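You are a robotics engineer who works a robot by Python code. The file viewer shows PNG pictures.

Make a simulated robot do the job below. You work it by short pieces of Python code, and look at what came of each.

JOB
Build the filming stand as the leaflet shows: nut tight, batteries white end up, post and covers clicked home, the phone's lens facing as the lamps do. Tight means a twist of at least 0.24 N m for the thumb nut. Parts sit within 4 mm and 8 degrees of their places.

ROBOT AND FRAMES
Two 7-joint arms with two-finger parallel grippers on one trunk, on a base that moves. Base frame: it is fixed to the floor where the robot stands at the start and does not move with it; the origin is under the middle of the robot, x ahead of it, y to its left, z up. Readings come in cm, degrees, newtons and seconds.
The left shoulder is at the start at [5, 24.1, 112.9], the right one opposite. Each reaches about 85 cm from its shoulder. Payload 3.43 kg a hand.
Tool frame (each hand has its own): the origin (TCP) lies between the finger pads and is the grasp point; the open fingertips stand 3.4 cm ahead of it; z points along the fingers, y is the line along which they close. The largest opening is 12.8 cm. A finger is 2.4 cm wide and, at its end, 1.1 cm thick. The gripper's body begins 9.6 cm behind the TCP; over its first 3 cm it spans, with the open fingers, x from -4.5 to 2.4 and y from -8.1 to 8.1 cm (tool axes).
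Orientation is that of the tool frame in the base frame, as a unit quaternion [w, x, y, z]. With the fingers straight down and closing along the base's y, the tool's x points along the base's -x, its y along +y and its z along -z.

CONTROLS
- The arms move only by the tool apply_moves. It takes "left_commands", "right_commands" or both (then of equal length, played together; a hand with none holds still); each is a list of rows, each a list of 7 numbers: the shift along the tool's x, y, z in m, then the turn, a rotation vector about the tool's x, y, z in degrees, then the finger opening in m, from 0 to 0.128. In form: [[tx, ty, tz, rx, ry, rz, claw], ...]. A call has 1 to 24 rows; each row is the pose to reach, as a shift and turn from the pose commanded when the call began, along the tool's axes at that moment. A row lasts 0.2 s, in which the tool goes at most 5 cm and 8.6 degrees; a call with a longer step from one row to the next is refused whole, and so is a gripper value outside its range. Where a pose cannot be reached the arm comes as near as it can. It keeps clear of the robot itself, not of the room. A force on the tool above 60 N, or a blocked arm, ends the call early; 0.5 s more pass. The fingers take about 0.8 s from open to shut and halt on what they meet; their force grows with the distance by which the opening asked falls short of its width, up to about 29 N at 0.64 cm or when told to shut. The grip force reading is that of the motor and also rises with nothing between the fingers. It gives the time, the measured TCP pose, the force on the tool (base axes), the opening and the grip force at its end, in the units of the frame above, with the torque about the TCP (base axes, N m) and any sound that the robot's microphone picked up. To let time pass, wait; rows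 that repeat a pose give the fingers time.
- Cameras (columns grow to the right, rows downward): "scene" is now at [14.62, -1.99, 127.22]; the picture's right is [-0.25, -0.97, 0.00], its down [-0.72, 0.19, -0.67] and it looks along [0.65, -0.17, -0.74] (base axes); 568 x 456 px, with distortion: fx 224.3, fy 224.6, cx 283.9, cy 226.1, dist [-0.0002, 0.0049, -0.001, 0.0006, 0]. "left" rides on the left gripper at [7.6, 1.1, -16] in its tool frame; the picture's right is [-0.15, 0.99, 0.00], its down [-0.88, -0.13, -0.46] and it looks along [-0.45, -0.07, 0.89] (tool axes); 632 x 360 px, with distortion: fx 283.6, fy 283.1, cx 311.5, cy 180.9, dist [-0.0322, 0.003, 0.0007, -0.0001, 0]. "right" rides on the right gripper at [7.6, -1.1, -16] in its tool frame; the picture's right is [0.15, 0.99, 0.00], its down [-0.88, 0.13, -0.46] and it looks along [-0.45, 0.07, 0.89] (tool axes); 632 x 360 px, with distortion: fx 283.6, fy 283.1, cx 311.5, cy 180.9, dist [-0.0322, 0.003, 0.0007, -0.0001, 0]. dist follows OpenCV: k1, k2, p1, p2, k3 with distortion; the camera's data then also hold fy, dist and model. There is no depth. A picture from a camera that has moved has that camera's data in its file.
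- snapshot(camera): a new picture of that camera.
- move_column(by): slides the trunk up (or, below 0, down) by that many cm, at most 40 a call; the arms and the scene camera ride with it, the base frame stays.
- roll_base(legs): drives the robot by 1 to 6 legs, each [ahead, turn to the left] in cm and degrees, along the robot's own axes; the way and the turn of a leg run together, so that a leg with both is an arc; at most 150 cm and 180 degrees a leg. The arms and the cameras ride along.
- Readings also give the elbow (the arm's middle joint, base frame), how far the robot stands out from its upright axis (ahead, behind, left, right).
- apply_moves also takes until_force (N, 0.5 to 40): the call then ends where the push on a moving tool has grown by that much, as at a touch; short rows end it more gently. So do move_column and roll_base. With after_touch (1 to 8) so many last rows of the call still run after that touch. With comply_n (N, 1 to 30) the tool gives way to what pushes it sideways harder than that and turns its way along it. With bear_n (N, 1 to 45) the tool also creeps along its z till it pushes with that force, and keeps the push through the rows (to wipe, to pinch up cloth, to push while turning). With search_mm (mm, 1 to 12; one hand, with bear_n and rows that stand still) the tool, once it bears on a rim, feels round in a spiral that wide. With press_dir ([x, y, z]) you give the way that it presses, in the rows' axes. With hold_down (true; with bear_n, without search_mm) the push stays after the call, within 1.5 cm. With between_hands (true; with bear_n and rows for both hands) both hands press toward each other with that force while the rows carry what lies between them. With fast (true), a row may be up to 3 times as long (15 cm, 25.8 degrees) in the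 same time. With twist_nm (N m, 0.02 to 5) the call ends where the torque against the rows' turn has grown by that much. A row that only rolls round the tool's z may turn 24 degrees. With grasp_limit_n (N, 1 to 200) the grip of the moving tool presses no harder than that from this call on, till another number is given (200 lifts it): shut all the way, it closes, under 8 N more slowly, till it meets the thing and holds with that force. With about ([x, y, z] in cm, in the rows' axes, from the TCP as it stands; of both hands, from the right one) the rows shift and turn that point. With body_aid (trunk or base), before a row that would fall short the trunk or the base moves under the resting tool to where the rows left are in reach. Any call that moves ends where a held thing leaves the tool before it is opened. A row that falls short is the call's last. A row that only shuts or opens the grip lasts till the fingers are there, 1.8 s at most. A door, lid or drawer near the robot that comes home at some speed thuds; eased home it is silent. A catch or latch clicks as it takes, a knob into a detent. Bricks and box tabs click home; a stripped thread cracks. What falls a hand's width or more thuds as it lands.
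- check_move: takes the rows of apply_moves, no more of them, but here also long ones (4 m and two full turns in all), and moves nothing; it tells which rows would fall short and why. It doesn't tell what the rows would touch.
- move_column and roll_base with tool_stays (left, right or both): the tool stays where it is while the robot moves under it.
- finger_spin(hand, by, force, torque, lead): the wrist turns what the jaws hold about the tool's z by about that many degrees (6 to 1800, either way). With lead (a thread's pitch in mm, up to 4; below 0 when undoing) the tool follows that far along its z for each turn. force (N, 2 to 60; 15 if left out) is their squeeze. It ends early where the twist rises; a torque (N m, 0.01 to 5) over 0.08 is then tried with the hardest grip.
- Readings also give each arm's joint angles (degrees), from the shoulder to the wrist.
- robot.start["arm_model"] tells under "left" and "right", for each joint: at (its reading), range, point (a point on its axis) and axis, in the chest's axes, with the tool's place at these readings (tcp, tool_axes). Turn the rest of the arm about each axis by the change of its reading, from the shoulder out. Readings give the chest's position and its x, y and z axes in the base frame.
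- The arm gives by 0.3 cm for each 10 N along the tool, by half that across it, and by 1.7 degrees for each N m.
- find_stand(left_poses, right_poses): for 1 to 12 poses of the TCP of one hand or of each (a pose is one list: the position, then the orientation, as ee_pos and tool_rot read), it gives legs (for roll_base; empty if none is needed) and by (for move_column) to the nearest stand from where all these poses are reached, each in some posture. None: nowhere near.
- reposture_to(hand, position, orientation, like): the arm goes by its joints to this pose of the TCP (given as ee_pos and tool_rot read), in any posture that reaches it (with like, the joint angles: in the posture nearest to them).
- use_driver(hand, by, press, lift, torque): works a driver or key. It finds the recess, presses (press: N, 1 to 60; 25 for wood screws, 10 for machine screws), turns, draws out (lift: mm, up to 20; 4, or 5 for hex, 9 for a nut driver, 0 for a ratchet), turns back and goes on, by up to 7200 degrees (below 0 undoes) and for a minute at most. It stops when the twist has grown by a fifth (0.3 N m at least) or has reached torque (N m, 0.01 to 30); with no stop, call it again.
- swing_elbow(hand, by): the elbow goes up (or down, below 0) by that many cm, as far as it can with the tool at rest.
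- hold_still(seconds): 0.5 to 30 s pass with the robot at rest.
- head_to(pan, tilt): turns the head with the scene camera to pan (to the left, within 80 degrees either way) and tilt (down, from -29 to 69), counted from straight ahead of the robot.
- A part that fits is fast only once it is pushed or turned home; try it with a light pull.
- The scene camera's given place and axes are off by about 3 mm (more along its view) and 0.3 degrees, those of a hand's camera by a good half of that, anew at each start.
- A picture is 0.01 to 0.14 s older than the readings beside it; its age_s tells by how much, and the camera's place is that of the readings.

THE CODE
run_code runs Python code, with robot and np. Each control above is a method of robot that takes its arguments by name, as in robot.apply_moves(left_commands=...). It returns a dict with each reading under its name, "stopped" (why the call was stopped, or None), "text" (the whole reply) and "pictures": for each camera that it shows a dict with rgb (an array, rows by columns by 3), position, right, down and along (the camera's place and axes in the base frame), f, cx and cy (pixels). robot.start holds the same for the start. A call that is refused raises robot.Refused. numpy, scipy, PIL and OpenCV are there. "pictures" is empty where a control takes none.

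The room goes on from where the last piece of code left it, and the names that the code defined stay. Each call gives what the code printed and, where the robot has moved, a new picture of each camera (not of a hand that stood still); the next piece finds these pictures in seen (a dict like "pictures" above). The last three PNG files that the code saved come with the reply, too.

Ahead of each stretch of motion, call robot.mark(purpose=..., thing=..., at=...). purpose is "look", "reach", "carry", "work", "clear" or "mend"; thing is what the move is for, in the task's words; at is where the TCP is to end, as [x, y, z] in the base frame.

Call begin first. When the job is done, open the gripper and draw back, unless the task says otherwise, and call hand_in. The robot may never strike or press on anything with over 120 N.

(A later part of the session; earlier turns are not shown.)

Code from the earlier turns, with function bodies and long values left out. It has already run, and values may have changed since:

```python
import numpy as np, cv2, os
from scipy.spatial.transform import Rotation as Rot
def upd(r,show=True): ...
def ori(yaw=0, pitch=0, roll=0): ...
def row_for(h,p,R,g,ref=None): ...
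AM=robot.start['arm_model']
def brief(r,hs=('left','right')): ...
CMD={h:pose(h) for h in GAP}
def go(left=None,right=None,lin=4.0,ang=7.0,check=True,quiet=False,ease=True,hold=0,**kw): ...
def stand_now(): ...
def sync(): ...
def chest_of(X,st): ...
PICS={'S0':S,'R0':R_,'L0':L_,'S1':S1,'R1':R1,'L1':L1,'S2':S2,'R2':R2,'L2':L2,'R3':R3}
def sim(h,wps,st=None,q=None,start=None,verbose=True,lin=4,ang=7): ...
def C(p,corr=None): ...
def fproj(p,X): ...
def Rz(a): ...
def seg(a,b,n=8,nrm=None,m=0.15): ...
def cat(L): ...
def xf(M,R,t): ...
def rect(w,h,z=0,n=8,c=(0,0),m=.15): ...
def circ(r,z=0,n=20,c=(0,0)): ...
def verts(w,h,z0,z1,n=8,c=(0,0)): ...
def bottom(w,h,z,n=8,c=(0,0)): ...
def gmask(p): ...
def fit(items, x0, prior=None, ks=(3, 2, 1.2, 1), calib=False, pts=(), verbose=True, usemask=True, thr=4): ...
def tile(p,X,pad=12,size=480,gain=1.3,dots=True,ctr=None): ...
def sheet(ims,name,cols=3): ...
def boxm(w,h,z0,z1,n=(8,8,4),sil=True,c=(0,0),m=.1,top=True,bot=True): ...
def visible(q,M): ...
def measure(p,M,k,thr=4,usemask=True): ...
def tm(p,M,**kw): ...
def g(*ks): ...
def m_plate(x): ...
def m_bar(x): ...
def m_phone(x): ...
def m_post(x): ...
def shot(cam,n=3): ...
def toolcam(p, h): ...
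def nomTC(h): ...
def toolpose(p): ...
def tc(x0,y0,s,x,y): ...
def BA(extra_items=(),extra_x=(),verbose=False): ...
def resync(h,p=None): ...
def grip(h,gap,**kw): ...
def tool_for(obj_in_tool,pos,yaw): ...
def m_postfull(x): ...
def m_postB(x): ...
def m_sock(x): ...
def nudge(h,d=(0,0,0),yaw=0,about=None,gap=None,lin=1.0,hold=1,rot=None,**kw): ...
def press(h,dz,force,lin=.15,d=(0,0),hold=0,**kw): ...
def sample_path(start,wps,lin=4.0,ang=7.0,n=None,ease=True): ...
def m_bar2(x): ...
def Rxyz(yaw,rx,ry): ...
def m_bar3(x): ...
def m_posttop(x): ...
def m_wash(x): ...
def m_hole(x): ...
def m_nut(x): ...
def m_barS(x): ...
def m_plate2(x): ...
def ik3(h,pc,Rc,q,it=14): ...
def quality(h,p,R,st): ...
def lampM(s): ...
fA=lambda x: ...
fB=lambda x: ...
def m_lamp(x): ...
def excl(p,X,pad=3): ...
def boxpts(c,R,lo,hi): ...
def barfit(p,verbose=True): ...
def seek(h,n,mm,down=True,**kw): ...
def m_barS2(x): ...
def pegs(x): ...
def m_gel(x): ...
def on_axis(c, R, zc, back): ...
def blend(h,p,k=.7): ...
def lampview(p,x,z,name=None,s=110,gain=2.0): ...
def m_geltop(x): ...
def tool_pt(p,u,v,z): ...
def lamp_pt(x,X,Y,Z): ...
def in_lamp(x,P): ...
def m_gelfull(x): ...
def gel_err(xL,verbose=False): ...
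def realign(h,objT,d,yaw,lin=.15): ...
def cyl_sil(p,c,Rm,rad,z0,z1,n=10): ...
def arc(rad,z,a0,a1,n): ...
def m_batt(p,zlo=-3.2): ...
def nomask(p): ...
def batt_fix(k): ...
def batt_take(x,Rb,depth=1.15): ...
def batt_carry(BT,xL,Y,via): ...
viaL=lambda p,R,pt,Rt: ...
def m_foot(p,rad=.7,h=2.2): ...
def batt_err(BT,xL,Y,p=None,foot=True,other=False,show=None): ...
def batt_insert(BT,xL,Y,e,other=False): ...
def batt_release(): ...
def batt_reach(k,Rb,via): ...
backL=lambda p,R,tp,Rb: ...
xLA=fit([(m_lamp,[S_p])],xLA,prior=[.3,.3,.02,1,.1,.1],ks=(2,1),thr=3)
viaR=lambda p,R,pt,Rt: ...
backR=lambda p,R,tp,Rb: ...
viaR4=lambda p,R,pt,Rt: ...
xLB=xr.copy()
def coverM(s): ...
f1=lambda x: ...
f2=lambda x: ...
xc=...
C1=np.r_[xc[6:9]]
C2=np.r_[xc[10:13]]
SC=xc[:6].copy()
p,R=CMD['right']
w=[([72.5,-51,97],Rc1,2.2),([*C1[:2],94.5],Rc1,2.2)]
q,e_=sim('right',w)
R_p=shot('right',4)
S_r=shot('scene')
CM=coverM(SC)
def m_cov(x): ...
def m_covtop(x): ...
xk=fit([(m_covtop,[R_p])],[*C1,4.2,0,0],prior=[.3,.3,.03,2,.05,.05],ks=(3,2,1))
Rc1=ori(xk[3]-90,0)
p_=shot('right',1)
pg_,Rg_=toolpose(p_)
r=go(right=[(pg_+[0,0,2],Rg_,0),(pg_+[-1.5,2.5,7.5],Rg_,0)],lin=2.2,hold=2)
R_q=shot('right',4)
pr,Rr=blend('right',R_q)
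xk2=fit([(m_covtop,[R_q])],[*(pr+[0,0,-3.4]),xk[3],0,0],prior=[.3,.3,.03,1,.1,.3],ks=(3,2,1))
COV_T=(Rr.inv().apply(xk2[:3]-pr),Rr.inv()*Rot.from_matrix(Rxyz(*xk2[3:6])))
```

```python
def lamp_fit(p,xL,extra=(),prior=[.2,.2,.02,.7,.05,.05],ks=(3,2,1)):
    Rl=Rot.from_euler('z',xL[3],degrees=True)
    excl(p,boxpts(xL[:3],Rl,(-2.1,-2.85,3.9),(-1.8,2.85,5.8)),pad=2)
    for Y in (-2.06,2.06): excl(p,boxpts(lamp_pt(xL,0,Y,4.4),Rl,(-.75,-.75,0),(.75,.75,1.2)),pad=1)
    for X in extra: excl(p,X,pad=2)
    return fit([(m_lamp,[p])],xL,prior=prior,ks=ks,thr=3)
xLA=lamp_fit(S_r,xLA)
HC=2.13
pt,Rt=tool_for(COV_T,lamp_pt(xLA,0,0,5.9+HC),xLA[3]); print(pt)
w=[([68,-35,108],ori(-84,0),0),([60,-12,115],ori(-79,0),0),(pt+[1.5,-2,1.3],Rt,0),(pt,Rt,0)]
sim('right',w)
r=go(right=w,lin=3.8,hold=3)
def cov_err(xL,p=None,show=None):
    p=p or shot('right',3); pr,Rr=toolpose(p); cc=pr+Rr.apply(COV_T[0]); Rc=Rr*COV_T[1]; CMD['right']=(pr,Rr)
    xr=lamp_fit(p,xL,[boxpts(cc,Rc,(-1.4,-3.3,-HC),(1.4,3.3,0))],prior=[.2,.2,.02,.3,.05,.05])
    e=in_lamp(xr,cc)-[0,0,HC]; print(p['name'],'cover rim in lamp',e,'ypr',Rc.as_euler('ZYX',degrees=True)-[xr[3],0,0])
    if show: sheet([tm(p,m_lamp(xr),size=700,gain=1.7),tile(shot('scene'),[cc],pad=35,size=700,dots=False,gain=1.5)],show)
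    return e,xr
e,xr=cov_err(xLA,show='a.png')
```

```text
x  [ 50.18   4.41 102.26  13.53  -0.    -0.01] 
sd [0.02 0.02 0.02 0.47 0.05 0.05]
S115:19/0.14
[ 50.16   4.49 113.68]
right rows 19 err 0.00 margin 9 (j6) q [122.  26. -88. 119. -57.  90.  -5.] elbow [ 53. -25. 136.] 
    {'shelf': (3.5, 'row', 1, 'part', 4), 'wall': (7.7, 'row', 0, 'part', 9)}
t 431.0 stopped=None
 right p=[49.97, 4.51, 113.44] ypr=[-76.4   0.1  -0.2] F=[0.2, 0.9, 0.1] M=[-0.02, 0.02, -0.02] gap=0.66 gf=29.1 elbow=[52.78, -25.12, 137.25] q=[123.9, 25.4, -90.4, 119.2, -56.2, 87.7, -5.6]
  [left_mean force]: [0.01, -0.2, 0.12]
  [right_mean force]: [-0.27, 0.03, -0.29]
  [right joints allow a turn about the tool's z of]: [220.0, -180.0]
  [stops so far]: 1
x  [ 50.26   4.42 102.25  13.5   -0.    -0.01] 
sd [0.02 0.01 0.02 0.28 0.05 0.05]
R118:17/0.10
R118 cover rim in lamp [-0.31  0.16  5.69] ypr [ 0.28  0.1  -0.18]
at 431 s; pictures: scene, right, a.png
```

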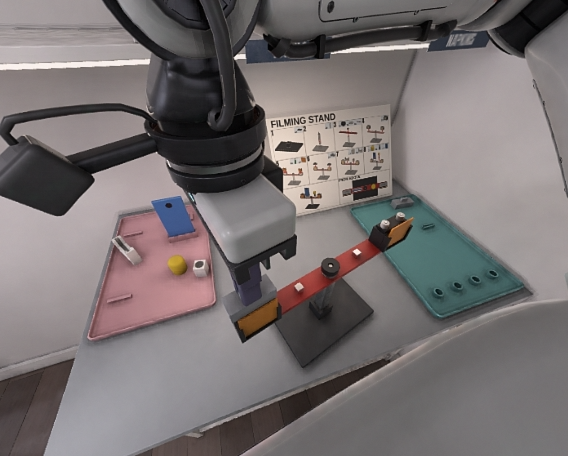

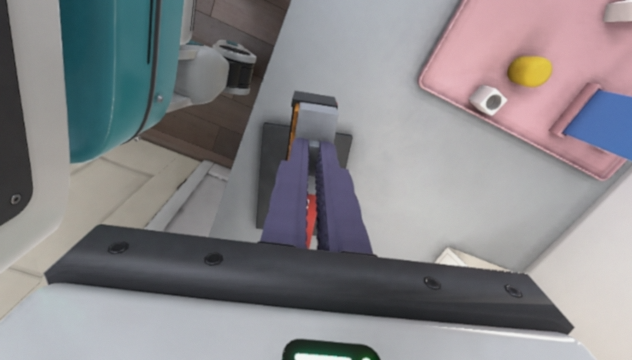

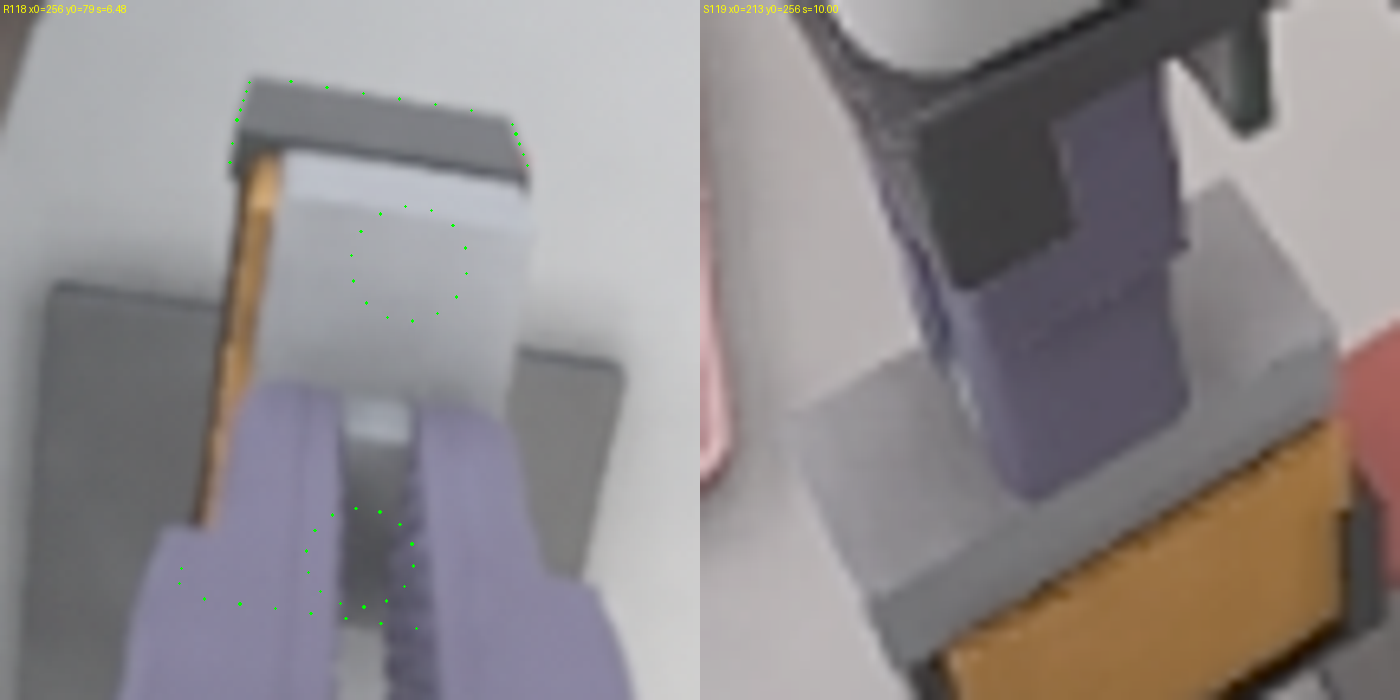

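```python
import inspect
print(e,xr)
robot.mark(purpose='carry',thing='grey cover onto the left lamp',at=[50.2,4.5,112.6])
d=Rz(xr[3])@np.array([0.27,-0.14,-0.8])
r=realign('right',COV_T,d,xr[3],lin=.25)
e,xr=cov_err(xLA,show='c1.png')
```

```text
[-0.31  0.16  5.69] [ 50.26   4.42 102.25  13.5   -0.    -0.01]
x  [ 50.23   4.44 102.26  13.49  -0.    -0.01] 
sd [0.02 0.01 0.02 0.28 0.05 0.05]
R120:18/0.19
R120 cover rim in lamp [ 0.11 -0.02  5.06] ypr [-0.02  0.12 -0.17]
at 433 s; pictures: scene, right, c1.png
```

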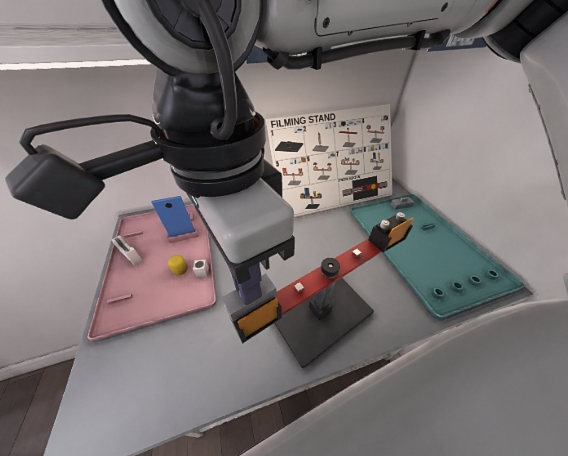

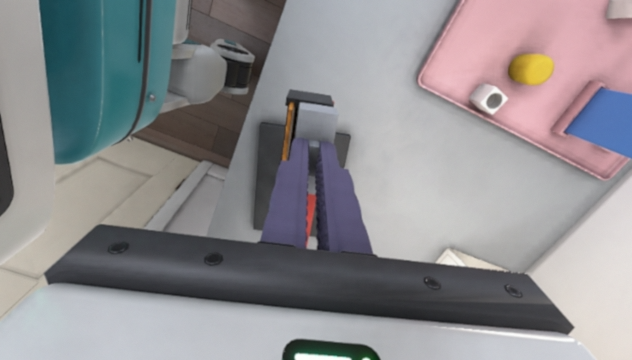

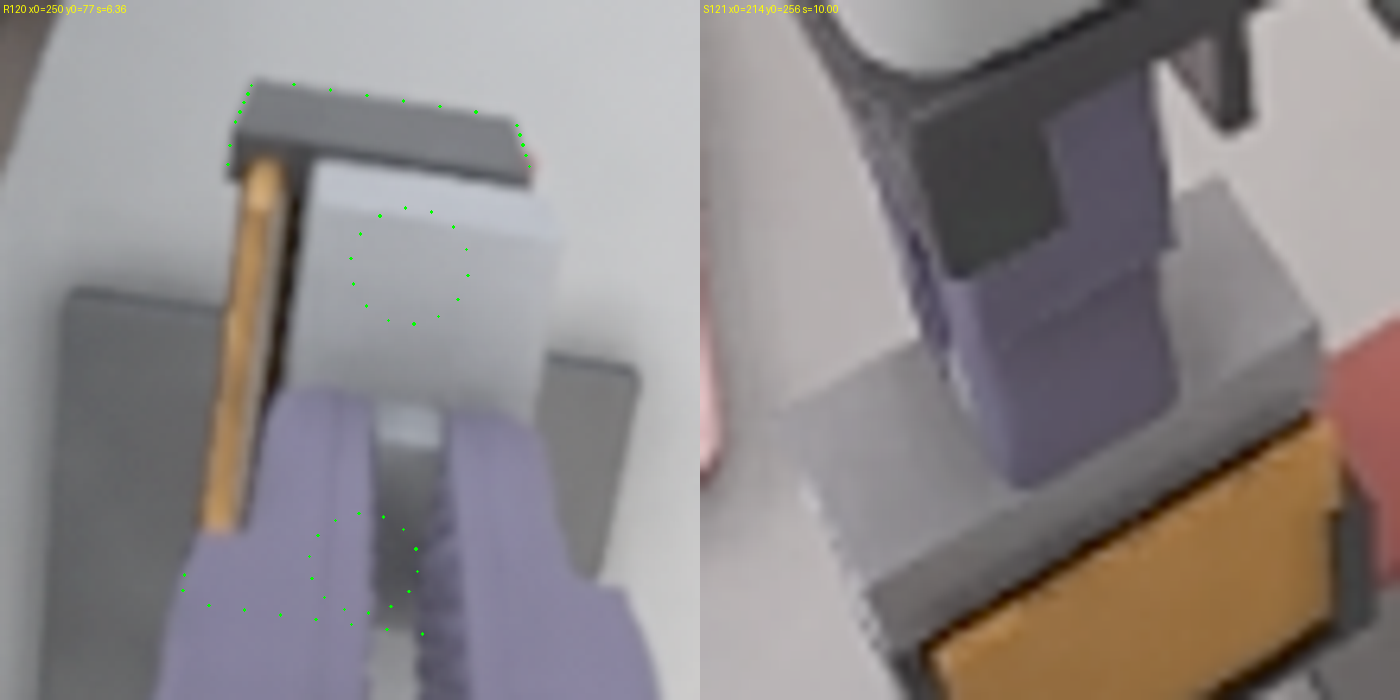

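```python
robot.mark(purpose='work',thing='press the grey cover home on the left lamp',at=[50.2,4.5,111.6])
dd=Rz(xr[3])@np.array([-0.08,0.02,0])
r=press('right',-1.5,5,lin=.15,d=dd[:2])
print(r.get('heard'))
e,xr=cov_err(xLA,show='c1.png')
```

```text
t 434.8 stopped=stopped in row 8 (right hand): the force on the tool changed by as much as was asked; the commanded pose now lies on the row's line, as far along as the tool got
 right p=[50.41, 4.52, 112.24] ypr=[-76.6   0.1  -0.3] F=[-0.6, -0.6, 0.6] M=[0.0, 0.01, 0.0] gap=0.66 gf=28.7 elbow=[53.33, -25.31, 136.49] q=[122.4, 25.7, -91.6, 119.8, -58.2, 86.8, -5.4]
  [right joints allow a turn about the tool's z of]: [220.0, -180.0]
  [stops so far]: 1
  [stopped in row 8 (right hand)]: the force on the tool changed by as much as was asked; the commanded pose now lies on the row's line, as far along as the tool got
None
x  [ 50.21   4.52 102.26  13.51  -0.    -0.01] 
sd [0.02 0.01 0.02 0.28 0.05 0.05]
R122:18/0.23
R122 cover rim in lamp [ 0.16 -0.06  4.49] ypr [-0.09  0.1  -0.02]
at 435 s; pictures: scene, right, c1.png
```

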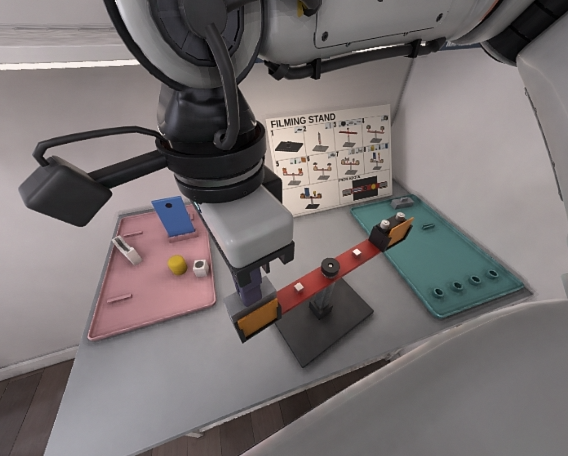

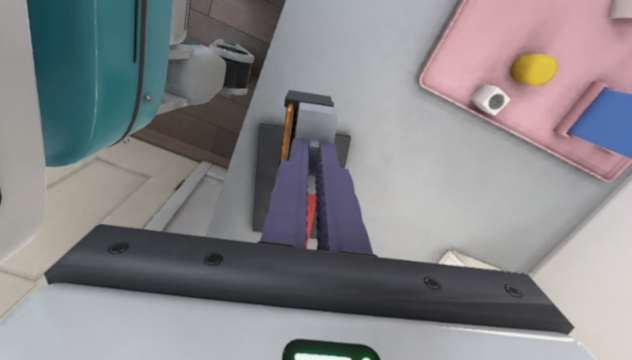

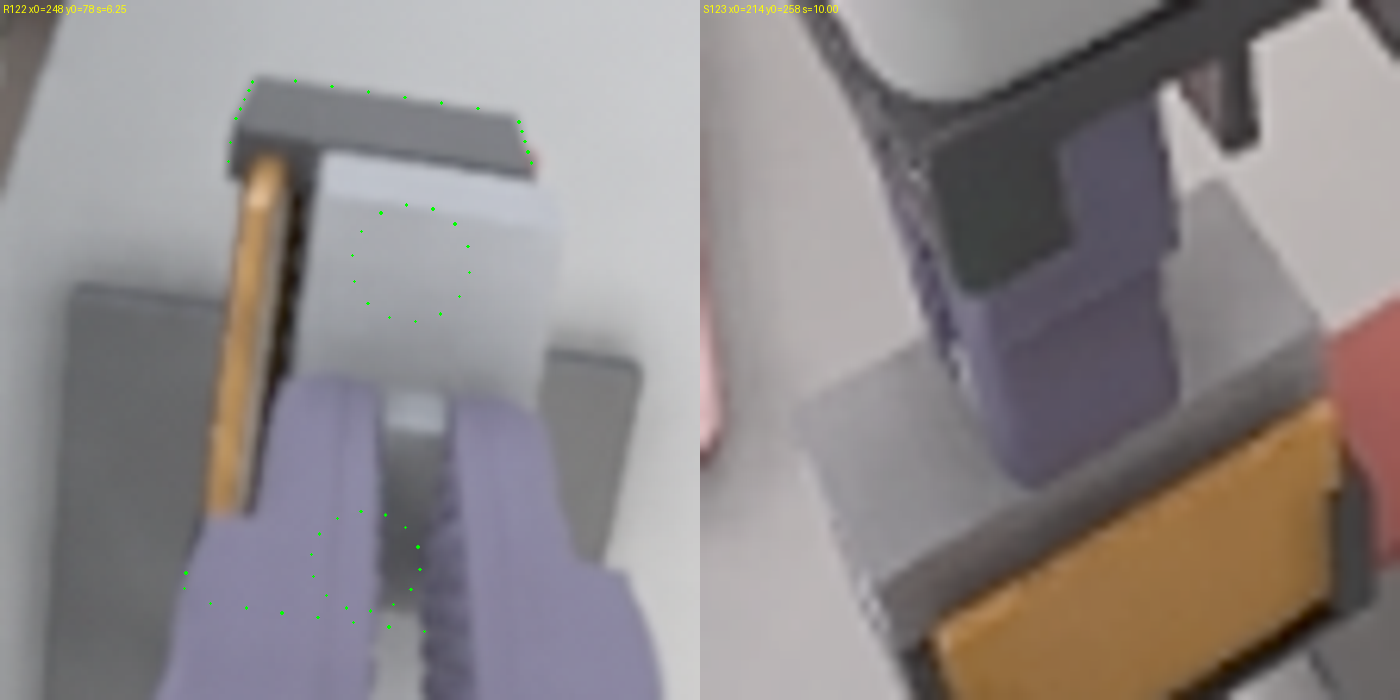

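```python
dd=Rz(xr[3])@np.array([-0.13,0.05,0.04])
r=nudge('right',dd,lin=.1,hold=2,quiet=True)
e,xr=cov_err(xLA)
```

```text
x  [ 50.2    4.4  102.26  13.47  -0.    -0.01] 
sd [0.02 0.01 0.02 0.29 0.05 0.05]
R124:17/0.16
R124 cover rim in lamp [0.04 0.03 4.44] ypr [-0.01  0.14 -0.23]
at 436 s; pictures: scene
```

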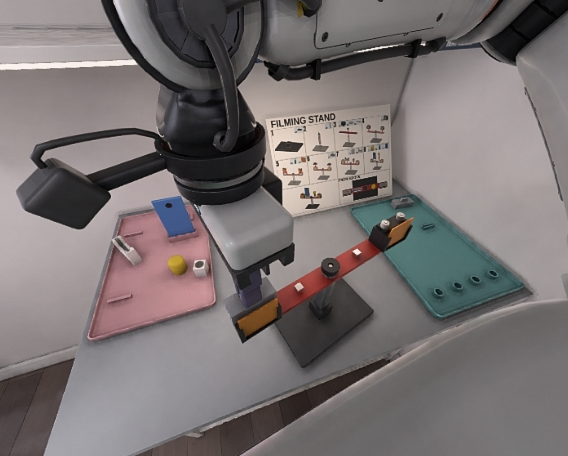

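```python
r=press('right',-1.1,9,lin=.1,hold=1)
print(r.get('heard'))
e,xr=cov_err(xLA,show='c1.png')
```

```text
t 438.4 stopped=stopped in row 11 (right hand): the force on the tool changed by as much as was asked; the commanded pose now lies on the row's line, as far along as the tool got
 right p=[50.18, 4.49, 111.61] ypr=[-76.6   0.3   0.1] F=[0.9, -0.7, 2.4] M=[0.01, 0.0, 0.0] gap=0.66 gf=29.2 elbow=[53.26, -25.08, 136.41] q=[122.0, 25.6, -91.8, 120.9, -59.0, 86.0, -4.5]
  [right joints allow a turn about the tool's z of]: [220.0, -180.0]
  [heard]: snap
  [stops so far]: 1
  [stopped in row 11 (right hand)]: the force on the tool changed by as much as was asked; the commanded pose now lies on the row's line, as far along as the tool got
snap
x  [ 50.04   4.45 102.26  13.49  -0.    -0.01] 
sd [0.02 0.01 0.02 0.28 0.05 0.05]
R125:18/0.18
R125 cover rim in lamp [-0.01 -0.05  3.94] ypr [-0.15 -0.04 -0.1 ]
at 438 s; pictures: scene, right, c1.png
```

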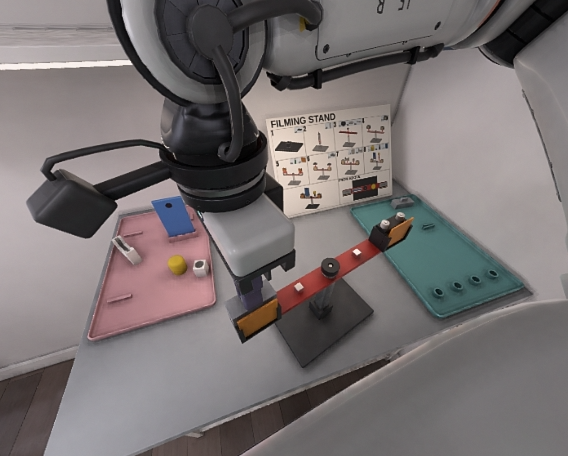

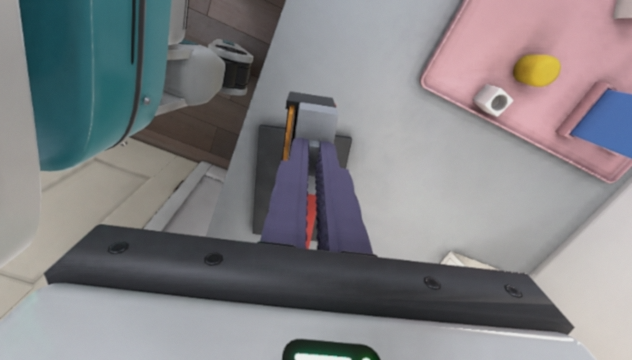

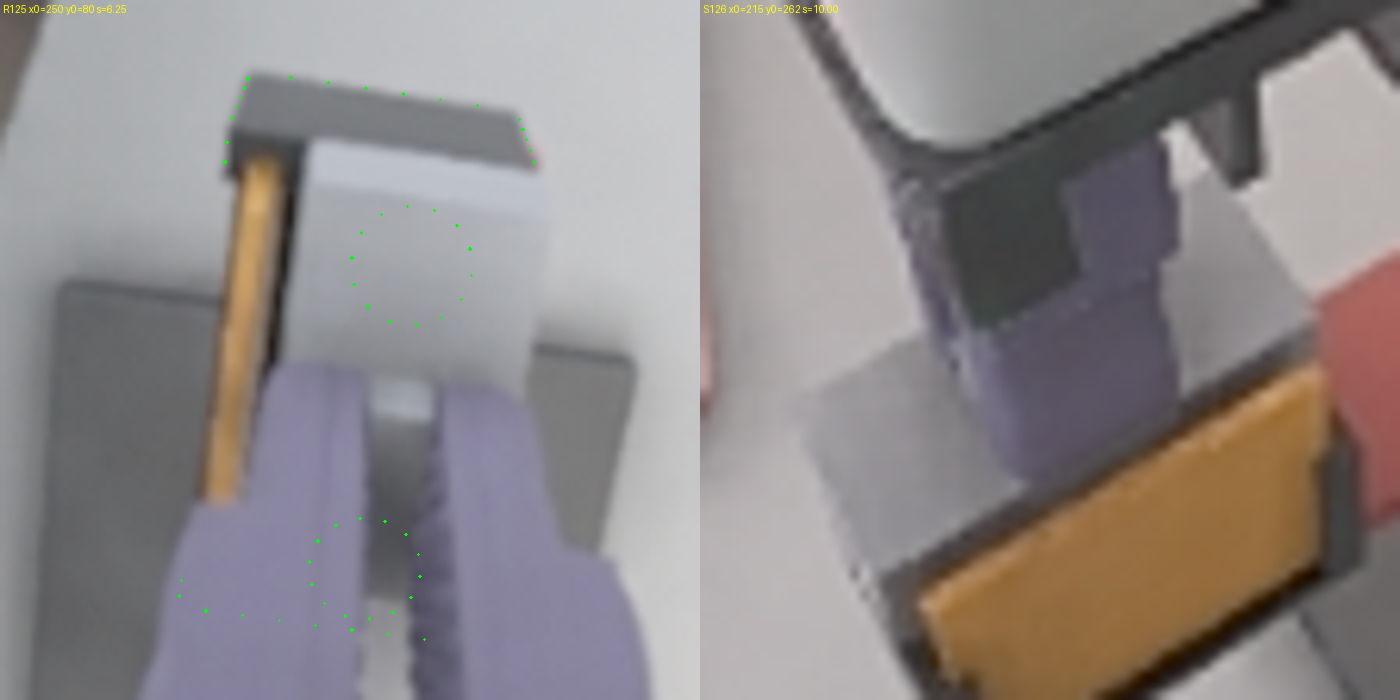

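```python
robot.mark(purpose='work',thing='light pull on the left cover',at=[50.2,4.5,111.8])
r=press('right',0.2,4,lin=.07,hold=2)
e,xr=cov_err(xLA)
```

```text
t 439.6 stopped=None
 right p=[50.2, 4.43, 111.78] ypr=[-76.6   0.2   0.1] F=[-0.1, -0.1, -1.6] M=[0.03, -0.04, 0.01] gap=0.66 gf=29.4 elbow=[52.99, -25.55, 136.49] q=[122.2, 25.6, -91.6, 120.7, -58.8, 86.3, -4.5]
  [left_mean force]: [-0.31, -0.06, -0.03]
  [right_mean force]: [0.49, 0.16, -1.57]
  [right joints allow a turn about the tool's z of]: [220.0, -180.0]
  [stops so far]: 1
x  [ 50.16   4.5  102.26  13.5   -0.    -0.01] 
sd [0.02 0.01 0.02 0.28 0.05 0.05]
R127:17/0.13
R127 cover rim in lamp [-0.02 -0.02  3.98] ypr [-0.15 -0.2  -0.27]
at 440 s; pictures: scene
```

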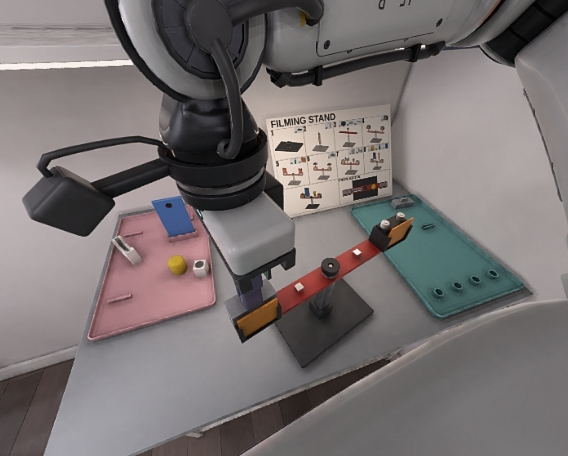

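```python
xLA=xr.copy()
print(C2, xLB)
R2=ori(-97.2,16)
g2=on_axis(C2,R2,89.3,2.7); pre2=on_axis(C2,R2,89.3,2.7+4.5)
print(g2,pre2,R2.apply([0,0,1]))
p,R=CMD['right']
wps=[(p+[0,0,3.0],R,2.4),(np.array([58,-8,114.5]),ori(-80,3),2.6),(np.array([68,-30,107]),ori(-90,10),2.8),(pre2+[-1.5,3,2.5],R2,2.8),(pre2,R2,2.8)]
q,last=sim('right',wps)
q2,_=sim('right',[(g2,R2,2.8)],q=q,start=last)
```

```text
[ 77.86 -52.99  88.64] [ 56.85 -24.38 102.27  11.96  -0.    -0.01]
[ 77.95 -52.25  91.9 ] [ 78.11 -51.02  96.22] [-0.03 -0.27 -0.96]
right rows 21 err 0.01 margin 10 (j6) q [  95.   53. -110.   40.  -92.   82.  -90.] elbow [ 50. -38. 122.] 
    {'shelf': (1.1, 'row', 16, 'part', 4), 'wall': (7.7, 'row', 20, 'part', 14), 'leaflet': (7.6, 'row', 20, 'part', 14)}
right rows 2 err 0.00 margin 32 (j4) q [  89.   51. -110.   34.  -90.   77.  -93.] elbow [ 51. -37. 120.] 
    {'shelf': (7.3, 'row', 0, 'part', 4), 'wall': (6.4, 'row', 1, 'part', 14), 'leaflet': (5.6, 'row', 1, 'part', 14)}
at 440 s; pictures: none, as the robot has not moved
```

```python
for v1,v2,v3 in [([59,-6,113.5],[68,-28,104.5],[74.5,-46,98.5]),([60,-5,113],[68,-28,103],[74.5,-46,98]),([60,-4,113],[67,-30,104],[74,-47,98])]:
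    wps=[(p+[0,0,2.6],R,2.4),(np.array(v1,float),ori(-80,3),2.4),(np.array(v2,float),ori(-90,10),2.4),(np.array(v3,float),ori(-96,15),2.4),(pre2,R2,2.4)]
    q,last=sim('right',wps)
```

```text
right rows 21 err 0.01 margin 14 (j6) q [  96.   53. -112.   40.  -91.   82.  -90.] elbow [ 50. -38. 123.] 
    {'shelf': (3.3, 'row', 16, 'part', 4), 'wall': (7.7, 'row', 20, 'part', 14), 'leaflet': (7.8, 'row', 20, 'part', 14)}
right rows 21 err 0.01 margin 16 (j6) q [  96.   53. -113.   40.  -90.   81.  -90.] elbow [ 50. -38. 123.] 
    {'shelf': (3.9, 'row', 17, 'part', 4), 'wall': (7.7, 'row', 20, 'part', 14), 'leaflet': (7.8, 'row', 20, 'part', 14)}
right rows 21 err 0.01 margin 15 (j6) q [  96.   53. -113.   40.  -90.   81.  -90.] elbow [ 50. -38. 123.] 
    {'shelf': (4.1, 'row', 17, 'part', 4), 'wall': (7.7, 'row', 20, 'part', 14), 'leaflet': (7.8, 'row', 20, 'part', 14)}
at 440 s; pictures: none, as the robot has not moved
```

```python
robot.mark(purpose='clear',thing='left cover',at=[50.2,4.4,114.4])
r=grip('right',2.0)
p,R=CMD['right']
robot.mark(purpose='reach',thing='second grey cover',at=[float(v) for v in g2])
wps=[(p+[0,0,2.6],R,2.0),(np.array([60,-4,113.]),ori(-80,3),2.0),(np.array([67,-30,104.]),ori(-90,10),2.6),(np.array([74,-47,98.]),ori(-96,15),2.6),(pre2,R2,2.6)]
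r=go(right=wps,hold=2)
pa=shot('right',3)
print(COV_T[0],COV_T[1].as_euler('ZYX',degrees=True))
```

```text
t 440.4 stopped=None
 right p=[50.2, 4.43, 111.79] ypr=[-76.6   0.3   0.1] F=[-0.1, -0.8, 0.0] M=[0.0, -0.02, 0.04] gap=1.97 gf=0.1 elbow=[52.99, -25.55, 136.49] q=[122.2, 25.6, -91.6, 120.7, -58.8, 86.3, -4.5]
  [left_mean force]: [0.11, -0.13, -0.09]
  [right_mean force]: [0.06, -0.05, -0.66]
  [right joints allow a turn about the tool's z of]: [220.0, -180.0]
  [stops so far]: 1
t 445.4 stopped=None
 right p=[78.2, -50.92, 95.92] ypr=[-97.2  15.7  -0.2] F=[0.4, 0.7, 0.4] M=[0.02, 0.02, -0.01] gap=2.61 gf=0.0 elbow=[50.0, -37.58, 122.12] q=[94.6, 52.4, -110.2, 38.6, -91.1, 81.7, -90.7]
  [left_mean force]: [0.06, -0.44, 0.18]
  [right_mean force]: [0.21, -0.49, 0.03]
  [right joints allow a turn about the tool's z of]: [260.0, -80.0]
  [stops so far]: 1
[-0.08 -0.    3.39] [  89.99    0.06 -179.98]
at 445 s; pictures: scene, right
```

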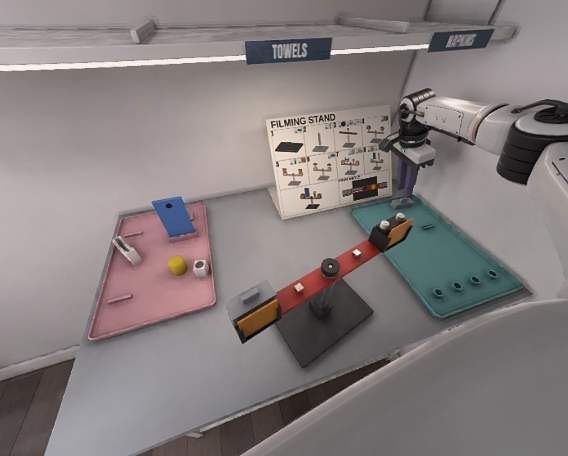

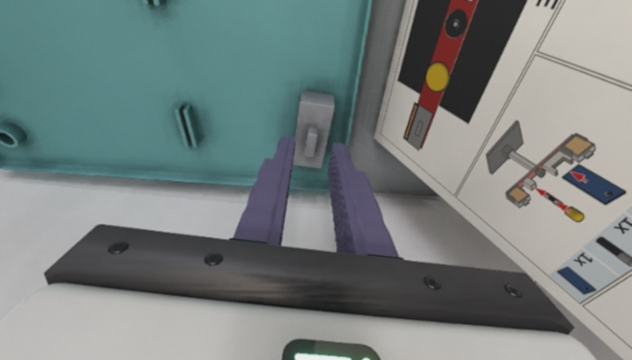

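```python
print(SC)
x2=fit([(m_covtop,[pa])],[*C2,-7.2,0,0],prior=[.4,.4,.1,3,.05,.05],ks=(4,3,2,1),thr=3)
sheet([tm(pa,m_covtop(x2),size=700,gain=1.5)],'c2.png')
print(toolpose(pa)[0],CMD['right'][0])
```

```text
[6.59 2.78 2.2  2.4  0.83 1.15]
x  [ 77.74 -52.91  88.68  -7.22  -0.    -0.  ] 
sd [0.01 0.04 0.06 0.38 0.05 0.05]
R128:47/0.17
[ 78.05 -50.91  95.81] [ 78.11 -51.02  96.22]
at 445 s; pictures: c2.png
```

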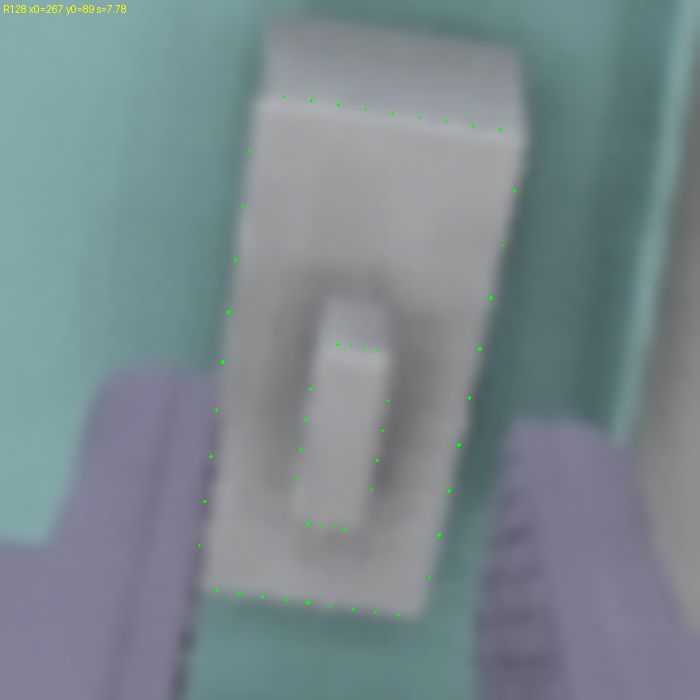

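```python
C2=x2[:3].copy()
resync('right',pa)
g2=on_axis(C2,R2,89.35,2.95)
print(g2)
r=go(right=[(g2,R2,2.6)],lin=1.2,until_force=3,hold=2,check=False)
pb=shot('right',3); print(toolpose(pb)[0])
x2b=fit([(m_covtop,[pb])],x2,prior=[.2,.2,.03,1,.05,.05],ks=(3,2,1),thr=3)
pr,Rr=toolpose(pb); print('cover in tool',Rr.inv().apply(x2b[:3]-pr))
sheet([tm(pb,m_covtop(x2b),size=700,gain=1.5),tile(shot('scene'),[C2],pad=25,size=700,dots=False,gain=1.5)],'c2.png')
```

```text
[ 77.84 -52.1   92.19]
t 447.4 stopped=None
 right p=[78.03, -52.01, 92.32] ypr=[-97.2  15.7  -0.3] F=[0.1, 0.6, 0.3] M=[0.01, 0.03, -0.02] gap=2.61 gf=0.0 elbow=[50.7, -36.78, 120.46] q=[89.3, 51.0, -109.4, 33.6, -89.5, 77.7, -93.3]
  [left_mean force]: [-0.03, 0.24, -0.01]
  [right_mean force]: [0.0, 0.11, -0.15]
  [right joints allow a turn about the tool's z of]: [260.0, -80.0]
  [stops so far]: 1
[ 78.   -52.05  92.35]
x  [ 77.86 -53.11  88.46  -7.06   0.03  -0.  ] 
sd [0.01 0.04 0.06 0.36 0.06 0.05]
R129:42/0.53
cover in tool [0.02 0.01 4.03]
at 447 s; pictures: scene, right, c2.png
```

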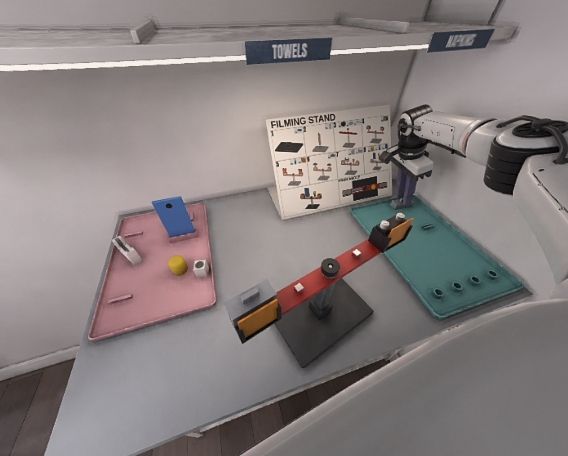

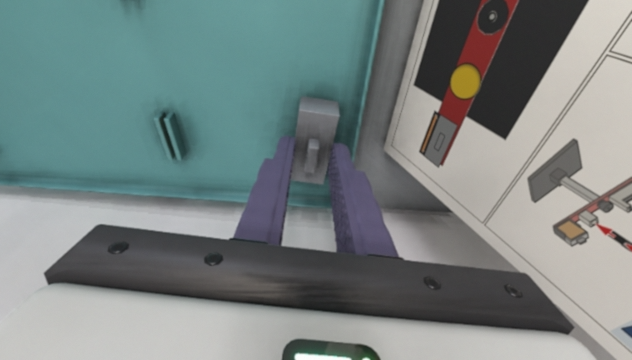

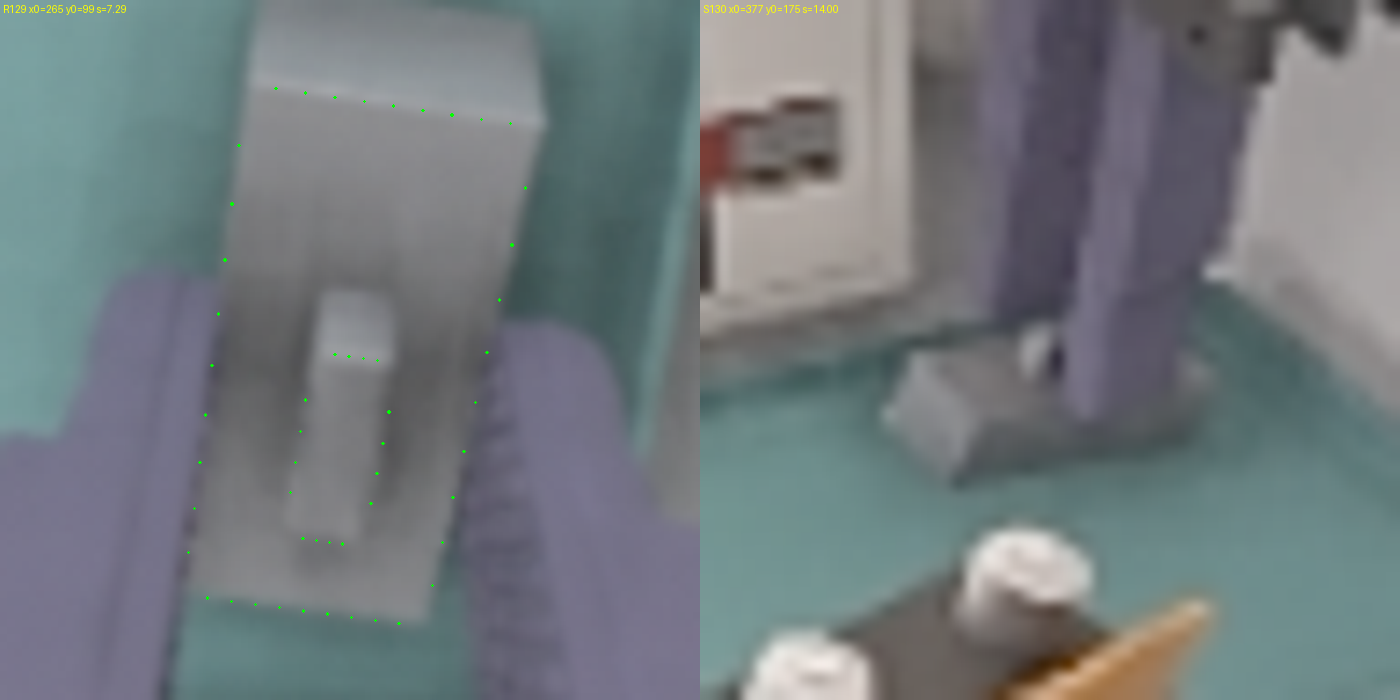

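```python
p,R=CMD['right']
r=go(right=[(p+R.apply([0,0,0.12]),R,1.6),(p+R.apply([0,0,0.45]),R,1.6)],lin=.12,until_force=2,hold=1,check=False,ease=False)
pb=shot('right',3); print(toolpose(pb)[0])
```

```text
t 448.9 stopped=stopped in row 5 (right hand): the force on the tool changed by as much as was asked; the commanded pose now lies on the row's line, as far along as the tool got
 right p=[77.98, -52.27, 92.08] ypr=[-97.1  16.    0.2] F=[-0.4, -0.9, 0.1] M=[0.01, -0.03, 0.0] gap=1.61 gf=0.1 elbow=[50.32, -36.88, 120.4] q=[89.0, 51.3, -109.3, 34.0, -89.6, 76.9, -93.0]
  [right joints allow a turn about the tool's z of]: [260.0, -80.0]
  [stops so far]: 1
  [stopped in row 5 (right hand)]: the force on the tool changed by as much as was asked; the commanded pose now lies on the row's line, as far along as the tool got
[ 78.02 -52.16  92.05]
at 449 s; pictures: scene, right
```

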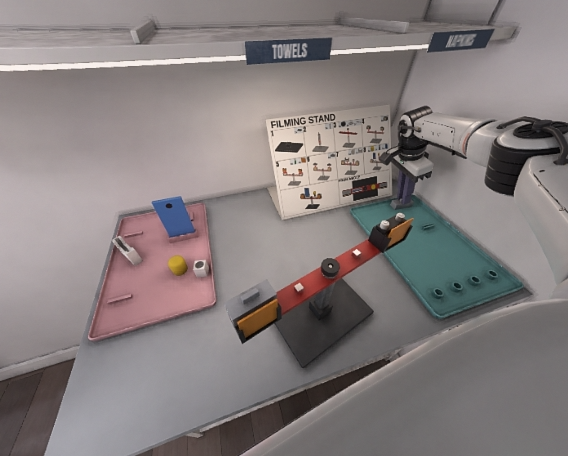

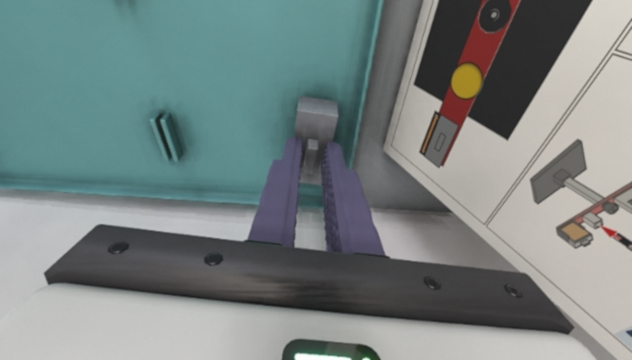

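```python
r=grip('right',0.0)
pc=shot('right',3)
x2c=fit([(m_covtop,[pc])],x2b,prior=[.2,.2,.1,1,.5,.5],ks=(3,2,1),thr=3)
pr,Rr=toolpose(pc); print('cover in tool',Rr.inv().apply(x2c[:3]-pr))
sheet([tm(pc,m_covtop(x2c),size=700,gain=1.5),tm(PICS['R119'] if 'R119' in PICS else PICS['R120'],m_covtop(np.r_[toolpose(PICS['R120'])[0]+toolpose(PICS['R120'])[1].apply(COV_T[0]),13.5,0,0]),size=700,gain=1.5)],'c2.png')
```

```text
t 449.9 stopped=None
 right p=[77.98, -52.26, 92.08] ypr=[-97.1  15.9   0.2] F=[0.0, 0.3, 0.0] M=[0.0, -0.03, 0.03] gap=0.69 gf=28.7 elbow=[50.62, -36.77, 120.23] q=[89.1, 51.3, -109.3, 34.0, -89.6, 76.9, -93.0]
  [left_mean force]: [-0.29, -0.04, -0.28]
  [right_mean force]: [-0.05, 0.14, 0.09]
  [right joints allow a turn about the tool's z of]: [260.0, -80.0]
  [stops so far]: 1
x  [ 77.91 -53.04  88.58  -7.02   0.06   0.03] 
sd [0.03 0.06 0.1  0.6  0.5  0.49]
R132:15/0.17
cover in tool [ 0.1  -0.01  3.58]
at 450 s; pictures: scene, right, c2.png
```

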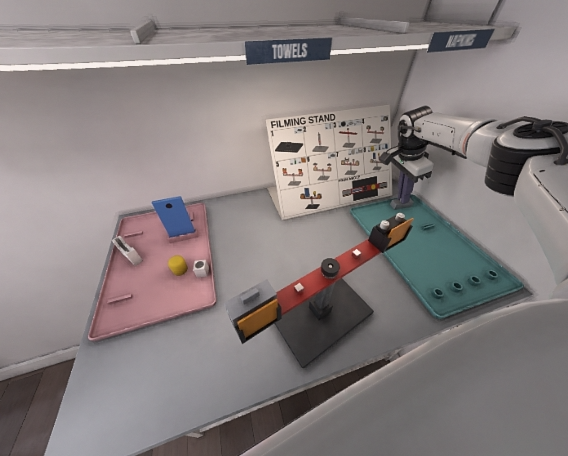

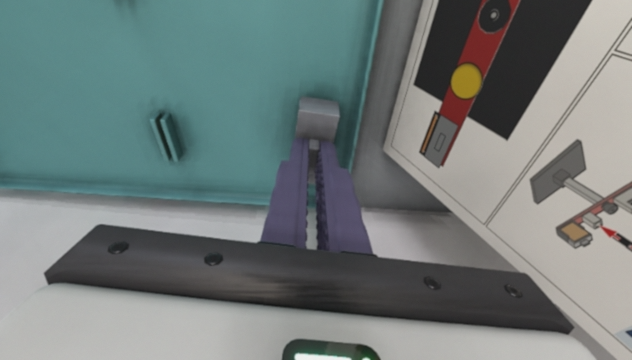

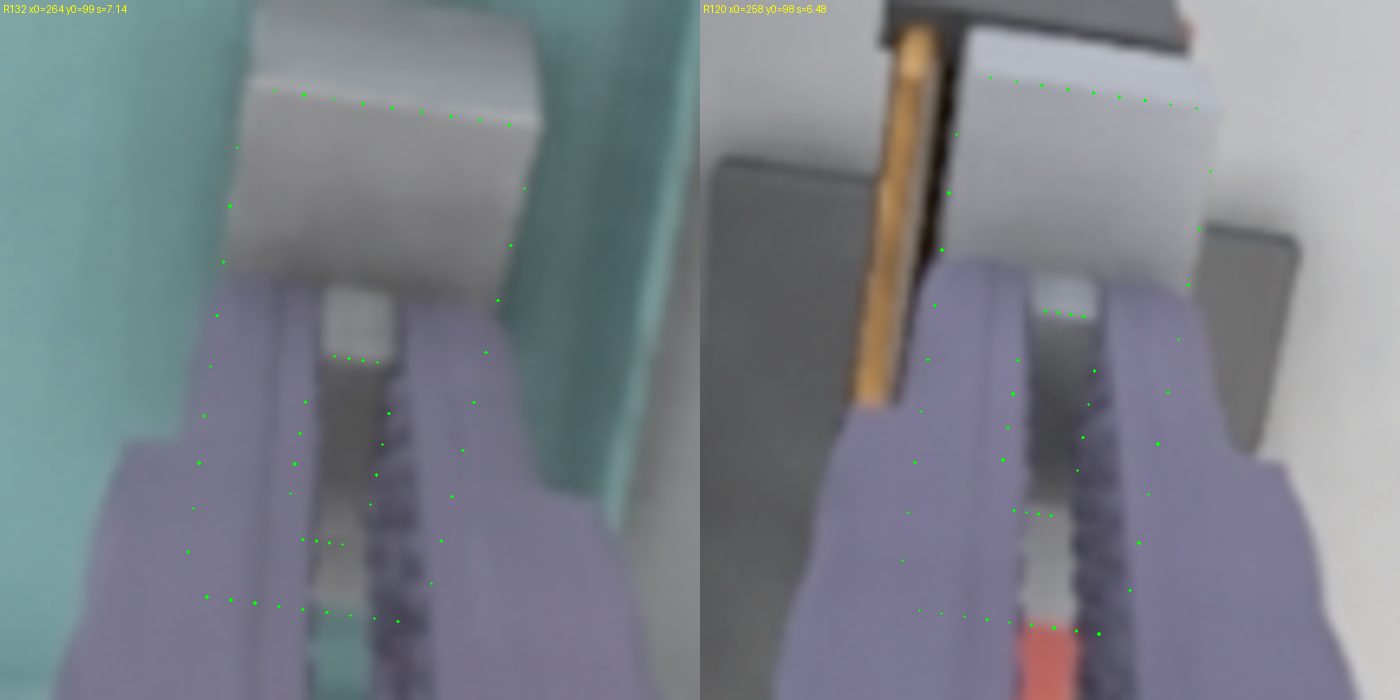

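```python
COV1_T=COV_T
COV_T=(np.array([0.08,-0.01,3.62]),Rr.inv()*Rot.from_euler('z',-7.05,degrees=True))
CMD['right']=(pr,Rr)
top=lambda rim: lamp_pt(xLB,0,0,rim+HC)
ph,Rh=tool_for(COV_T,top(6.6),13.0); print(ph,Rh.as_euler('ZYX',degrees=True))
for v in [([75,-47,98],[68,-31,105],[62,-23,113]),([74.5,-46,97.5],[68,-29,104],[63,-21,112.5]),([74.5,-46,97.5],[68,-28,104],[63.5,-21,113.5])]:
    wps=[(pr+[0,0.4,3.0],Rr,0),(np.array(v[0],float),ori(-95,16),0),(np.array(v[1],float),ori(-86,16),0),(np.array(v[2],float),ori(-79,16),0),(ph+[0,0,1.0],Rh,0),(ph,Rh,0)]
    q,last=sim('right',wps)
```

```text
[ 56.64 -23.48 114.5 ] [102.9   15.92 179.83]
right rows 15 err 0.02 margin 1 (j6) q [ 133.   67. -105.  125.  -73.  113.  -42.] elbow [ 41. -43. 130.] 
    {'shelf': (3.5, 'row', 4, 'part', 4), 'wall': (6.9, 'row', 0, 'part', 14), 'leaflet': (7.7, 'row', 0, 'part', 8)}
right rows 16 err 0.02 margin 1 (j6) q [ 133.   67. -105.  125.  -73.  113.  -42.] elbow [ 41. -43. 130.] 
    {'shelf': (4.3, 'row', 4, 'part', 4), 'wall': (6.9, 'row', 0, 'part', 14), 'leaflet': (7.7, 'row', 0, 'part', 8)}
right rows 16 err 0.02 margin 1 (j6) q [ 133.   67. -105.  125.  -73.  113.  -42.] elbow [ 41. -43. 130.] 
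    {'shelf': (4.3, 'row', 4, 'part', 4), 'wall': (6.9, 'row', 0, 'part', 14), 'leaflet': (7.7, 'row', 0, 'part', 8)}
at 450 s; pictures: none, as the robot has not moved
```

```python
print(AM['right']['rng'])
st=stand_now(); print(st)
for rim in (6.6,3.9):
    ph,Rh=tool_for(COV_T,top(rim),13.0)
    print(rim,quality('right',ph,Rh,st))
    ph2,Rh2=tool_for(COV_T,top(rim),193.0)
    print(rim,'flip',quality('right',ph2,Rh2,st))
ph,Rh=tool_for(COV_T,top(6.6),13.0)
path=sample_path((*CMD['right'],0),wps,4,7)
c=robot.check_move(right_commands=[row_for('right',*x,ref=CMD['right']) for x in path]); print(c['text'])
```

```text
[[ -66.  170.]
 [ -23.  147.]
 [-147.  147.]
 [   2.  144.]
 [-164.  164.]
 [-115.  115.]
 [-172.  172.]]
(20.52, 7.53, 121.35, np.float64(5.244227856130477))
6.6 (np.float64(9.70128159026008), array([ 150.53,   63.5 , -125.  ,  125.06,  -69.75,  105.3 ,  -44.97]))
6.6 flip (np.float64(2.623832654579914), array([ 163.41,   79.38, -140.  ,  110.63,  -56.41,  101.37,  114.74]))
3.9 (np.float64(11.808662612800731), array([ 146.53,   65.27, -125.  ,  127.81,  -73.42,  103.19,  -43.21]))
3.9 flip (np.float64(-0.3330025545619577), array([ 160.54,   82.33, -140.  ,  113.11,  -59.86,   99.45,  114.63]))
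every row is in reach
at 450 s; pictures: scene
```

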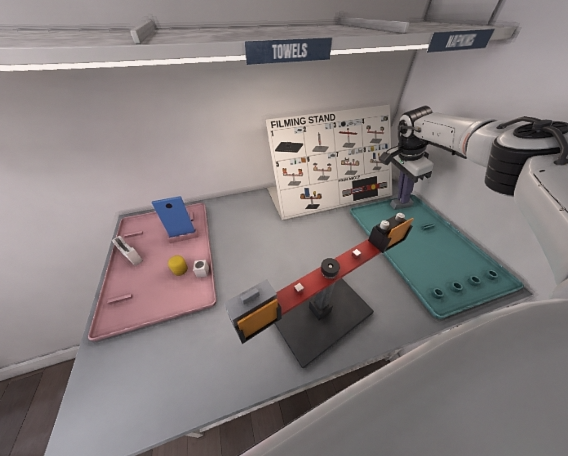

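```python
robot.mark(purpose='carry',thing='second grey cover to the right lamp',at=[float(v) for v in ph])
wps=[(pr+[0,0.4,3.0],Rr,0),(np.array([74.5,-46,97.5]),ori(-95,16),0),(np.array([68,-28,104.]),ori(-86,16),0),(np.array([63.5,-21,113.5]),ori(-79,16),0),(ph+[0.8,0.2,1.0],Rh,0),(ph,Rh,0)]
r=go(right=wps,hold=3,lin=3.5)
pd=shot('right',3)
prr,Rrr=toolpose(pd); cc=prr+Rrr.apply(COV_T[0]); yp=(Rrr*COV_T[1]).as_euler('ZYX',degrees=True)
xc=fit([(m_covtop,[pd])],[*cc,*yp],prior=[.1,.1,.03,.7,1,1],ks=(2,1),thr=3); print(cc,yp)
e,xr=cov_err(xLB,p=pd,show='c1.png')
sheet([tm(pd,m_covtop(xc),size=700,gain=1.5)],'c2.png')
```

```text
t 454.2 stopped=None
 right p=[56.69, -23.64, 114.32] ypr=[-77.1  15.9   0.5] F=[0.6, 0.5, 0.5] M=[-0.01, 0.03, -0.03] gap=0.69 gf=28.5 elbow=[39.68, -42.76, 131.58] q=[140.3, 66.1, -113.2, 125.1, -72.1, 109.9, -43.4]
  [left_mean force]: [-0.06, 0.01, 0.03]
  [right_mean force]: [0.26, -0.09, -0.31]
  [right joints allow a turn about the tool's z of]: [220.0, -130.0]
  [stops so far]: 1
x  [ 56.79 -24.4  110.89  12.58   0.88  -0.55] 
sd [0.03 0.03 0.03 0.64 0.56 1.05]
R133:15/0.20
[ 56.87 -24.42 110.9 ] [13.08 -0.18  0.01]
x  [ 56.89 -24.35 102.27  11.88  -0.    -0.02] 
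sd [0.02 0.02 0.02 0.3  0.05 0.05]
R133:17/0.15
R133 cover rim in lamp [-0.03 -0.07  6.51] ypr [ 1.2  -0.18  0.01]
at 454 s; pictures: scene, right, c1.png, c2.png
```

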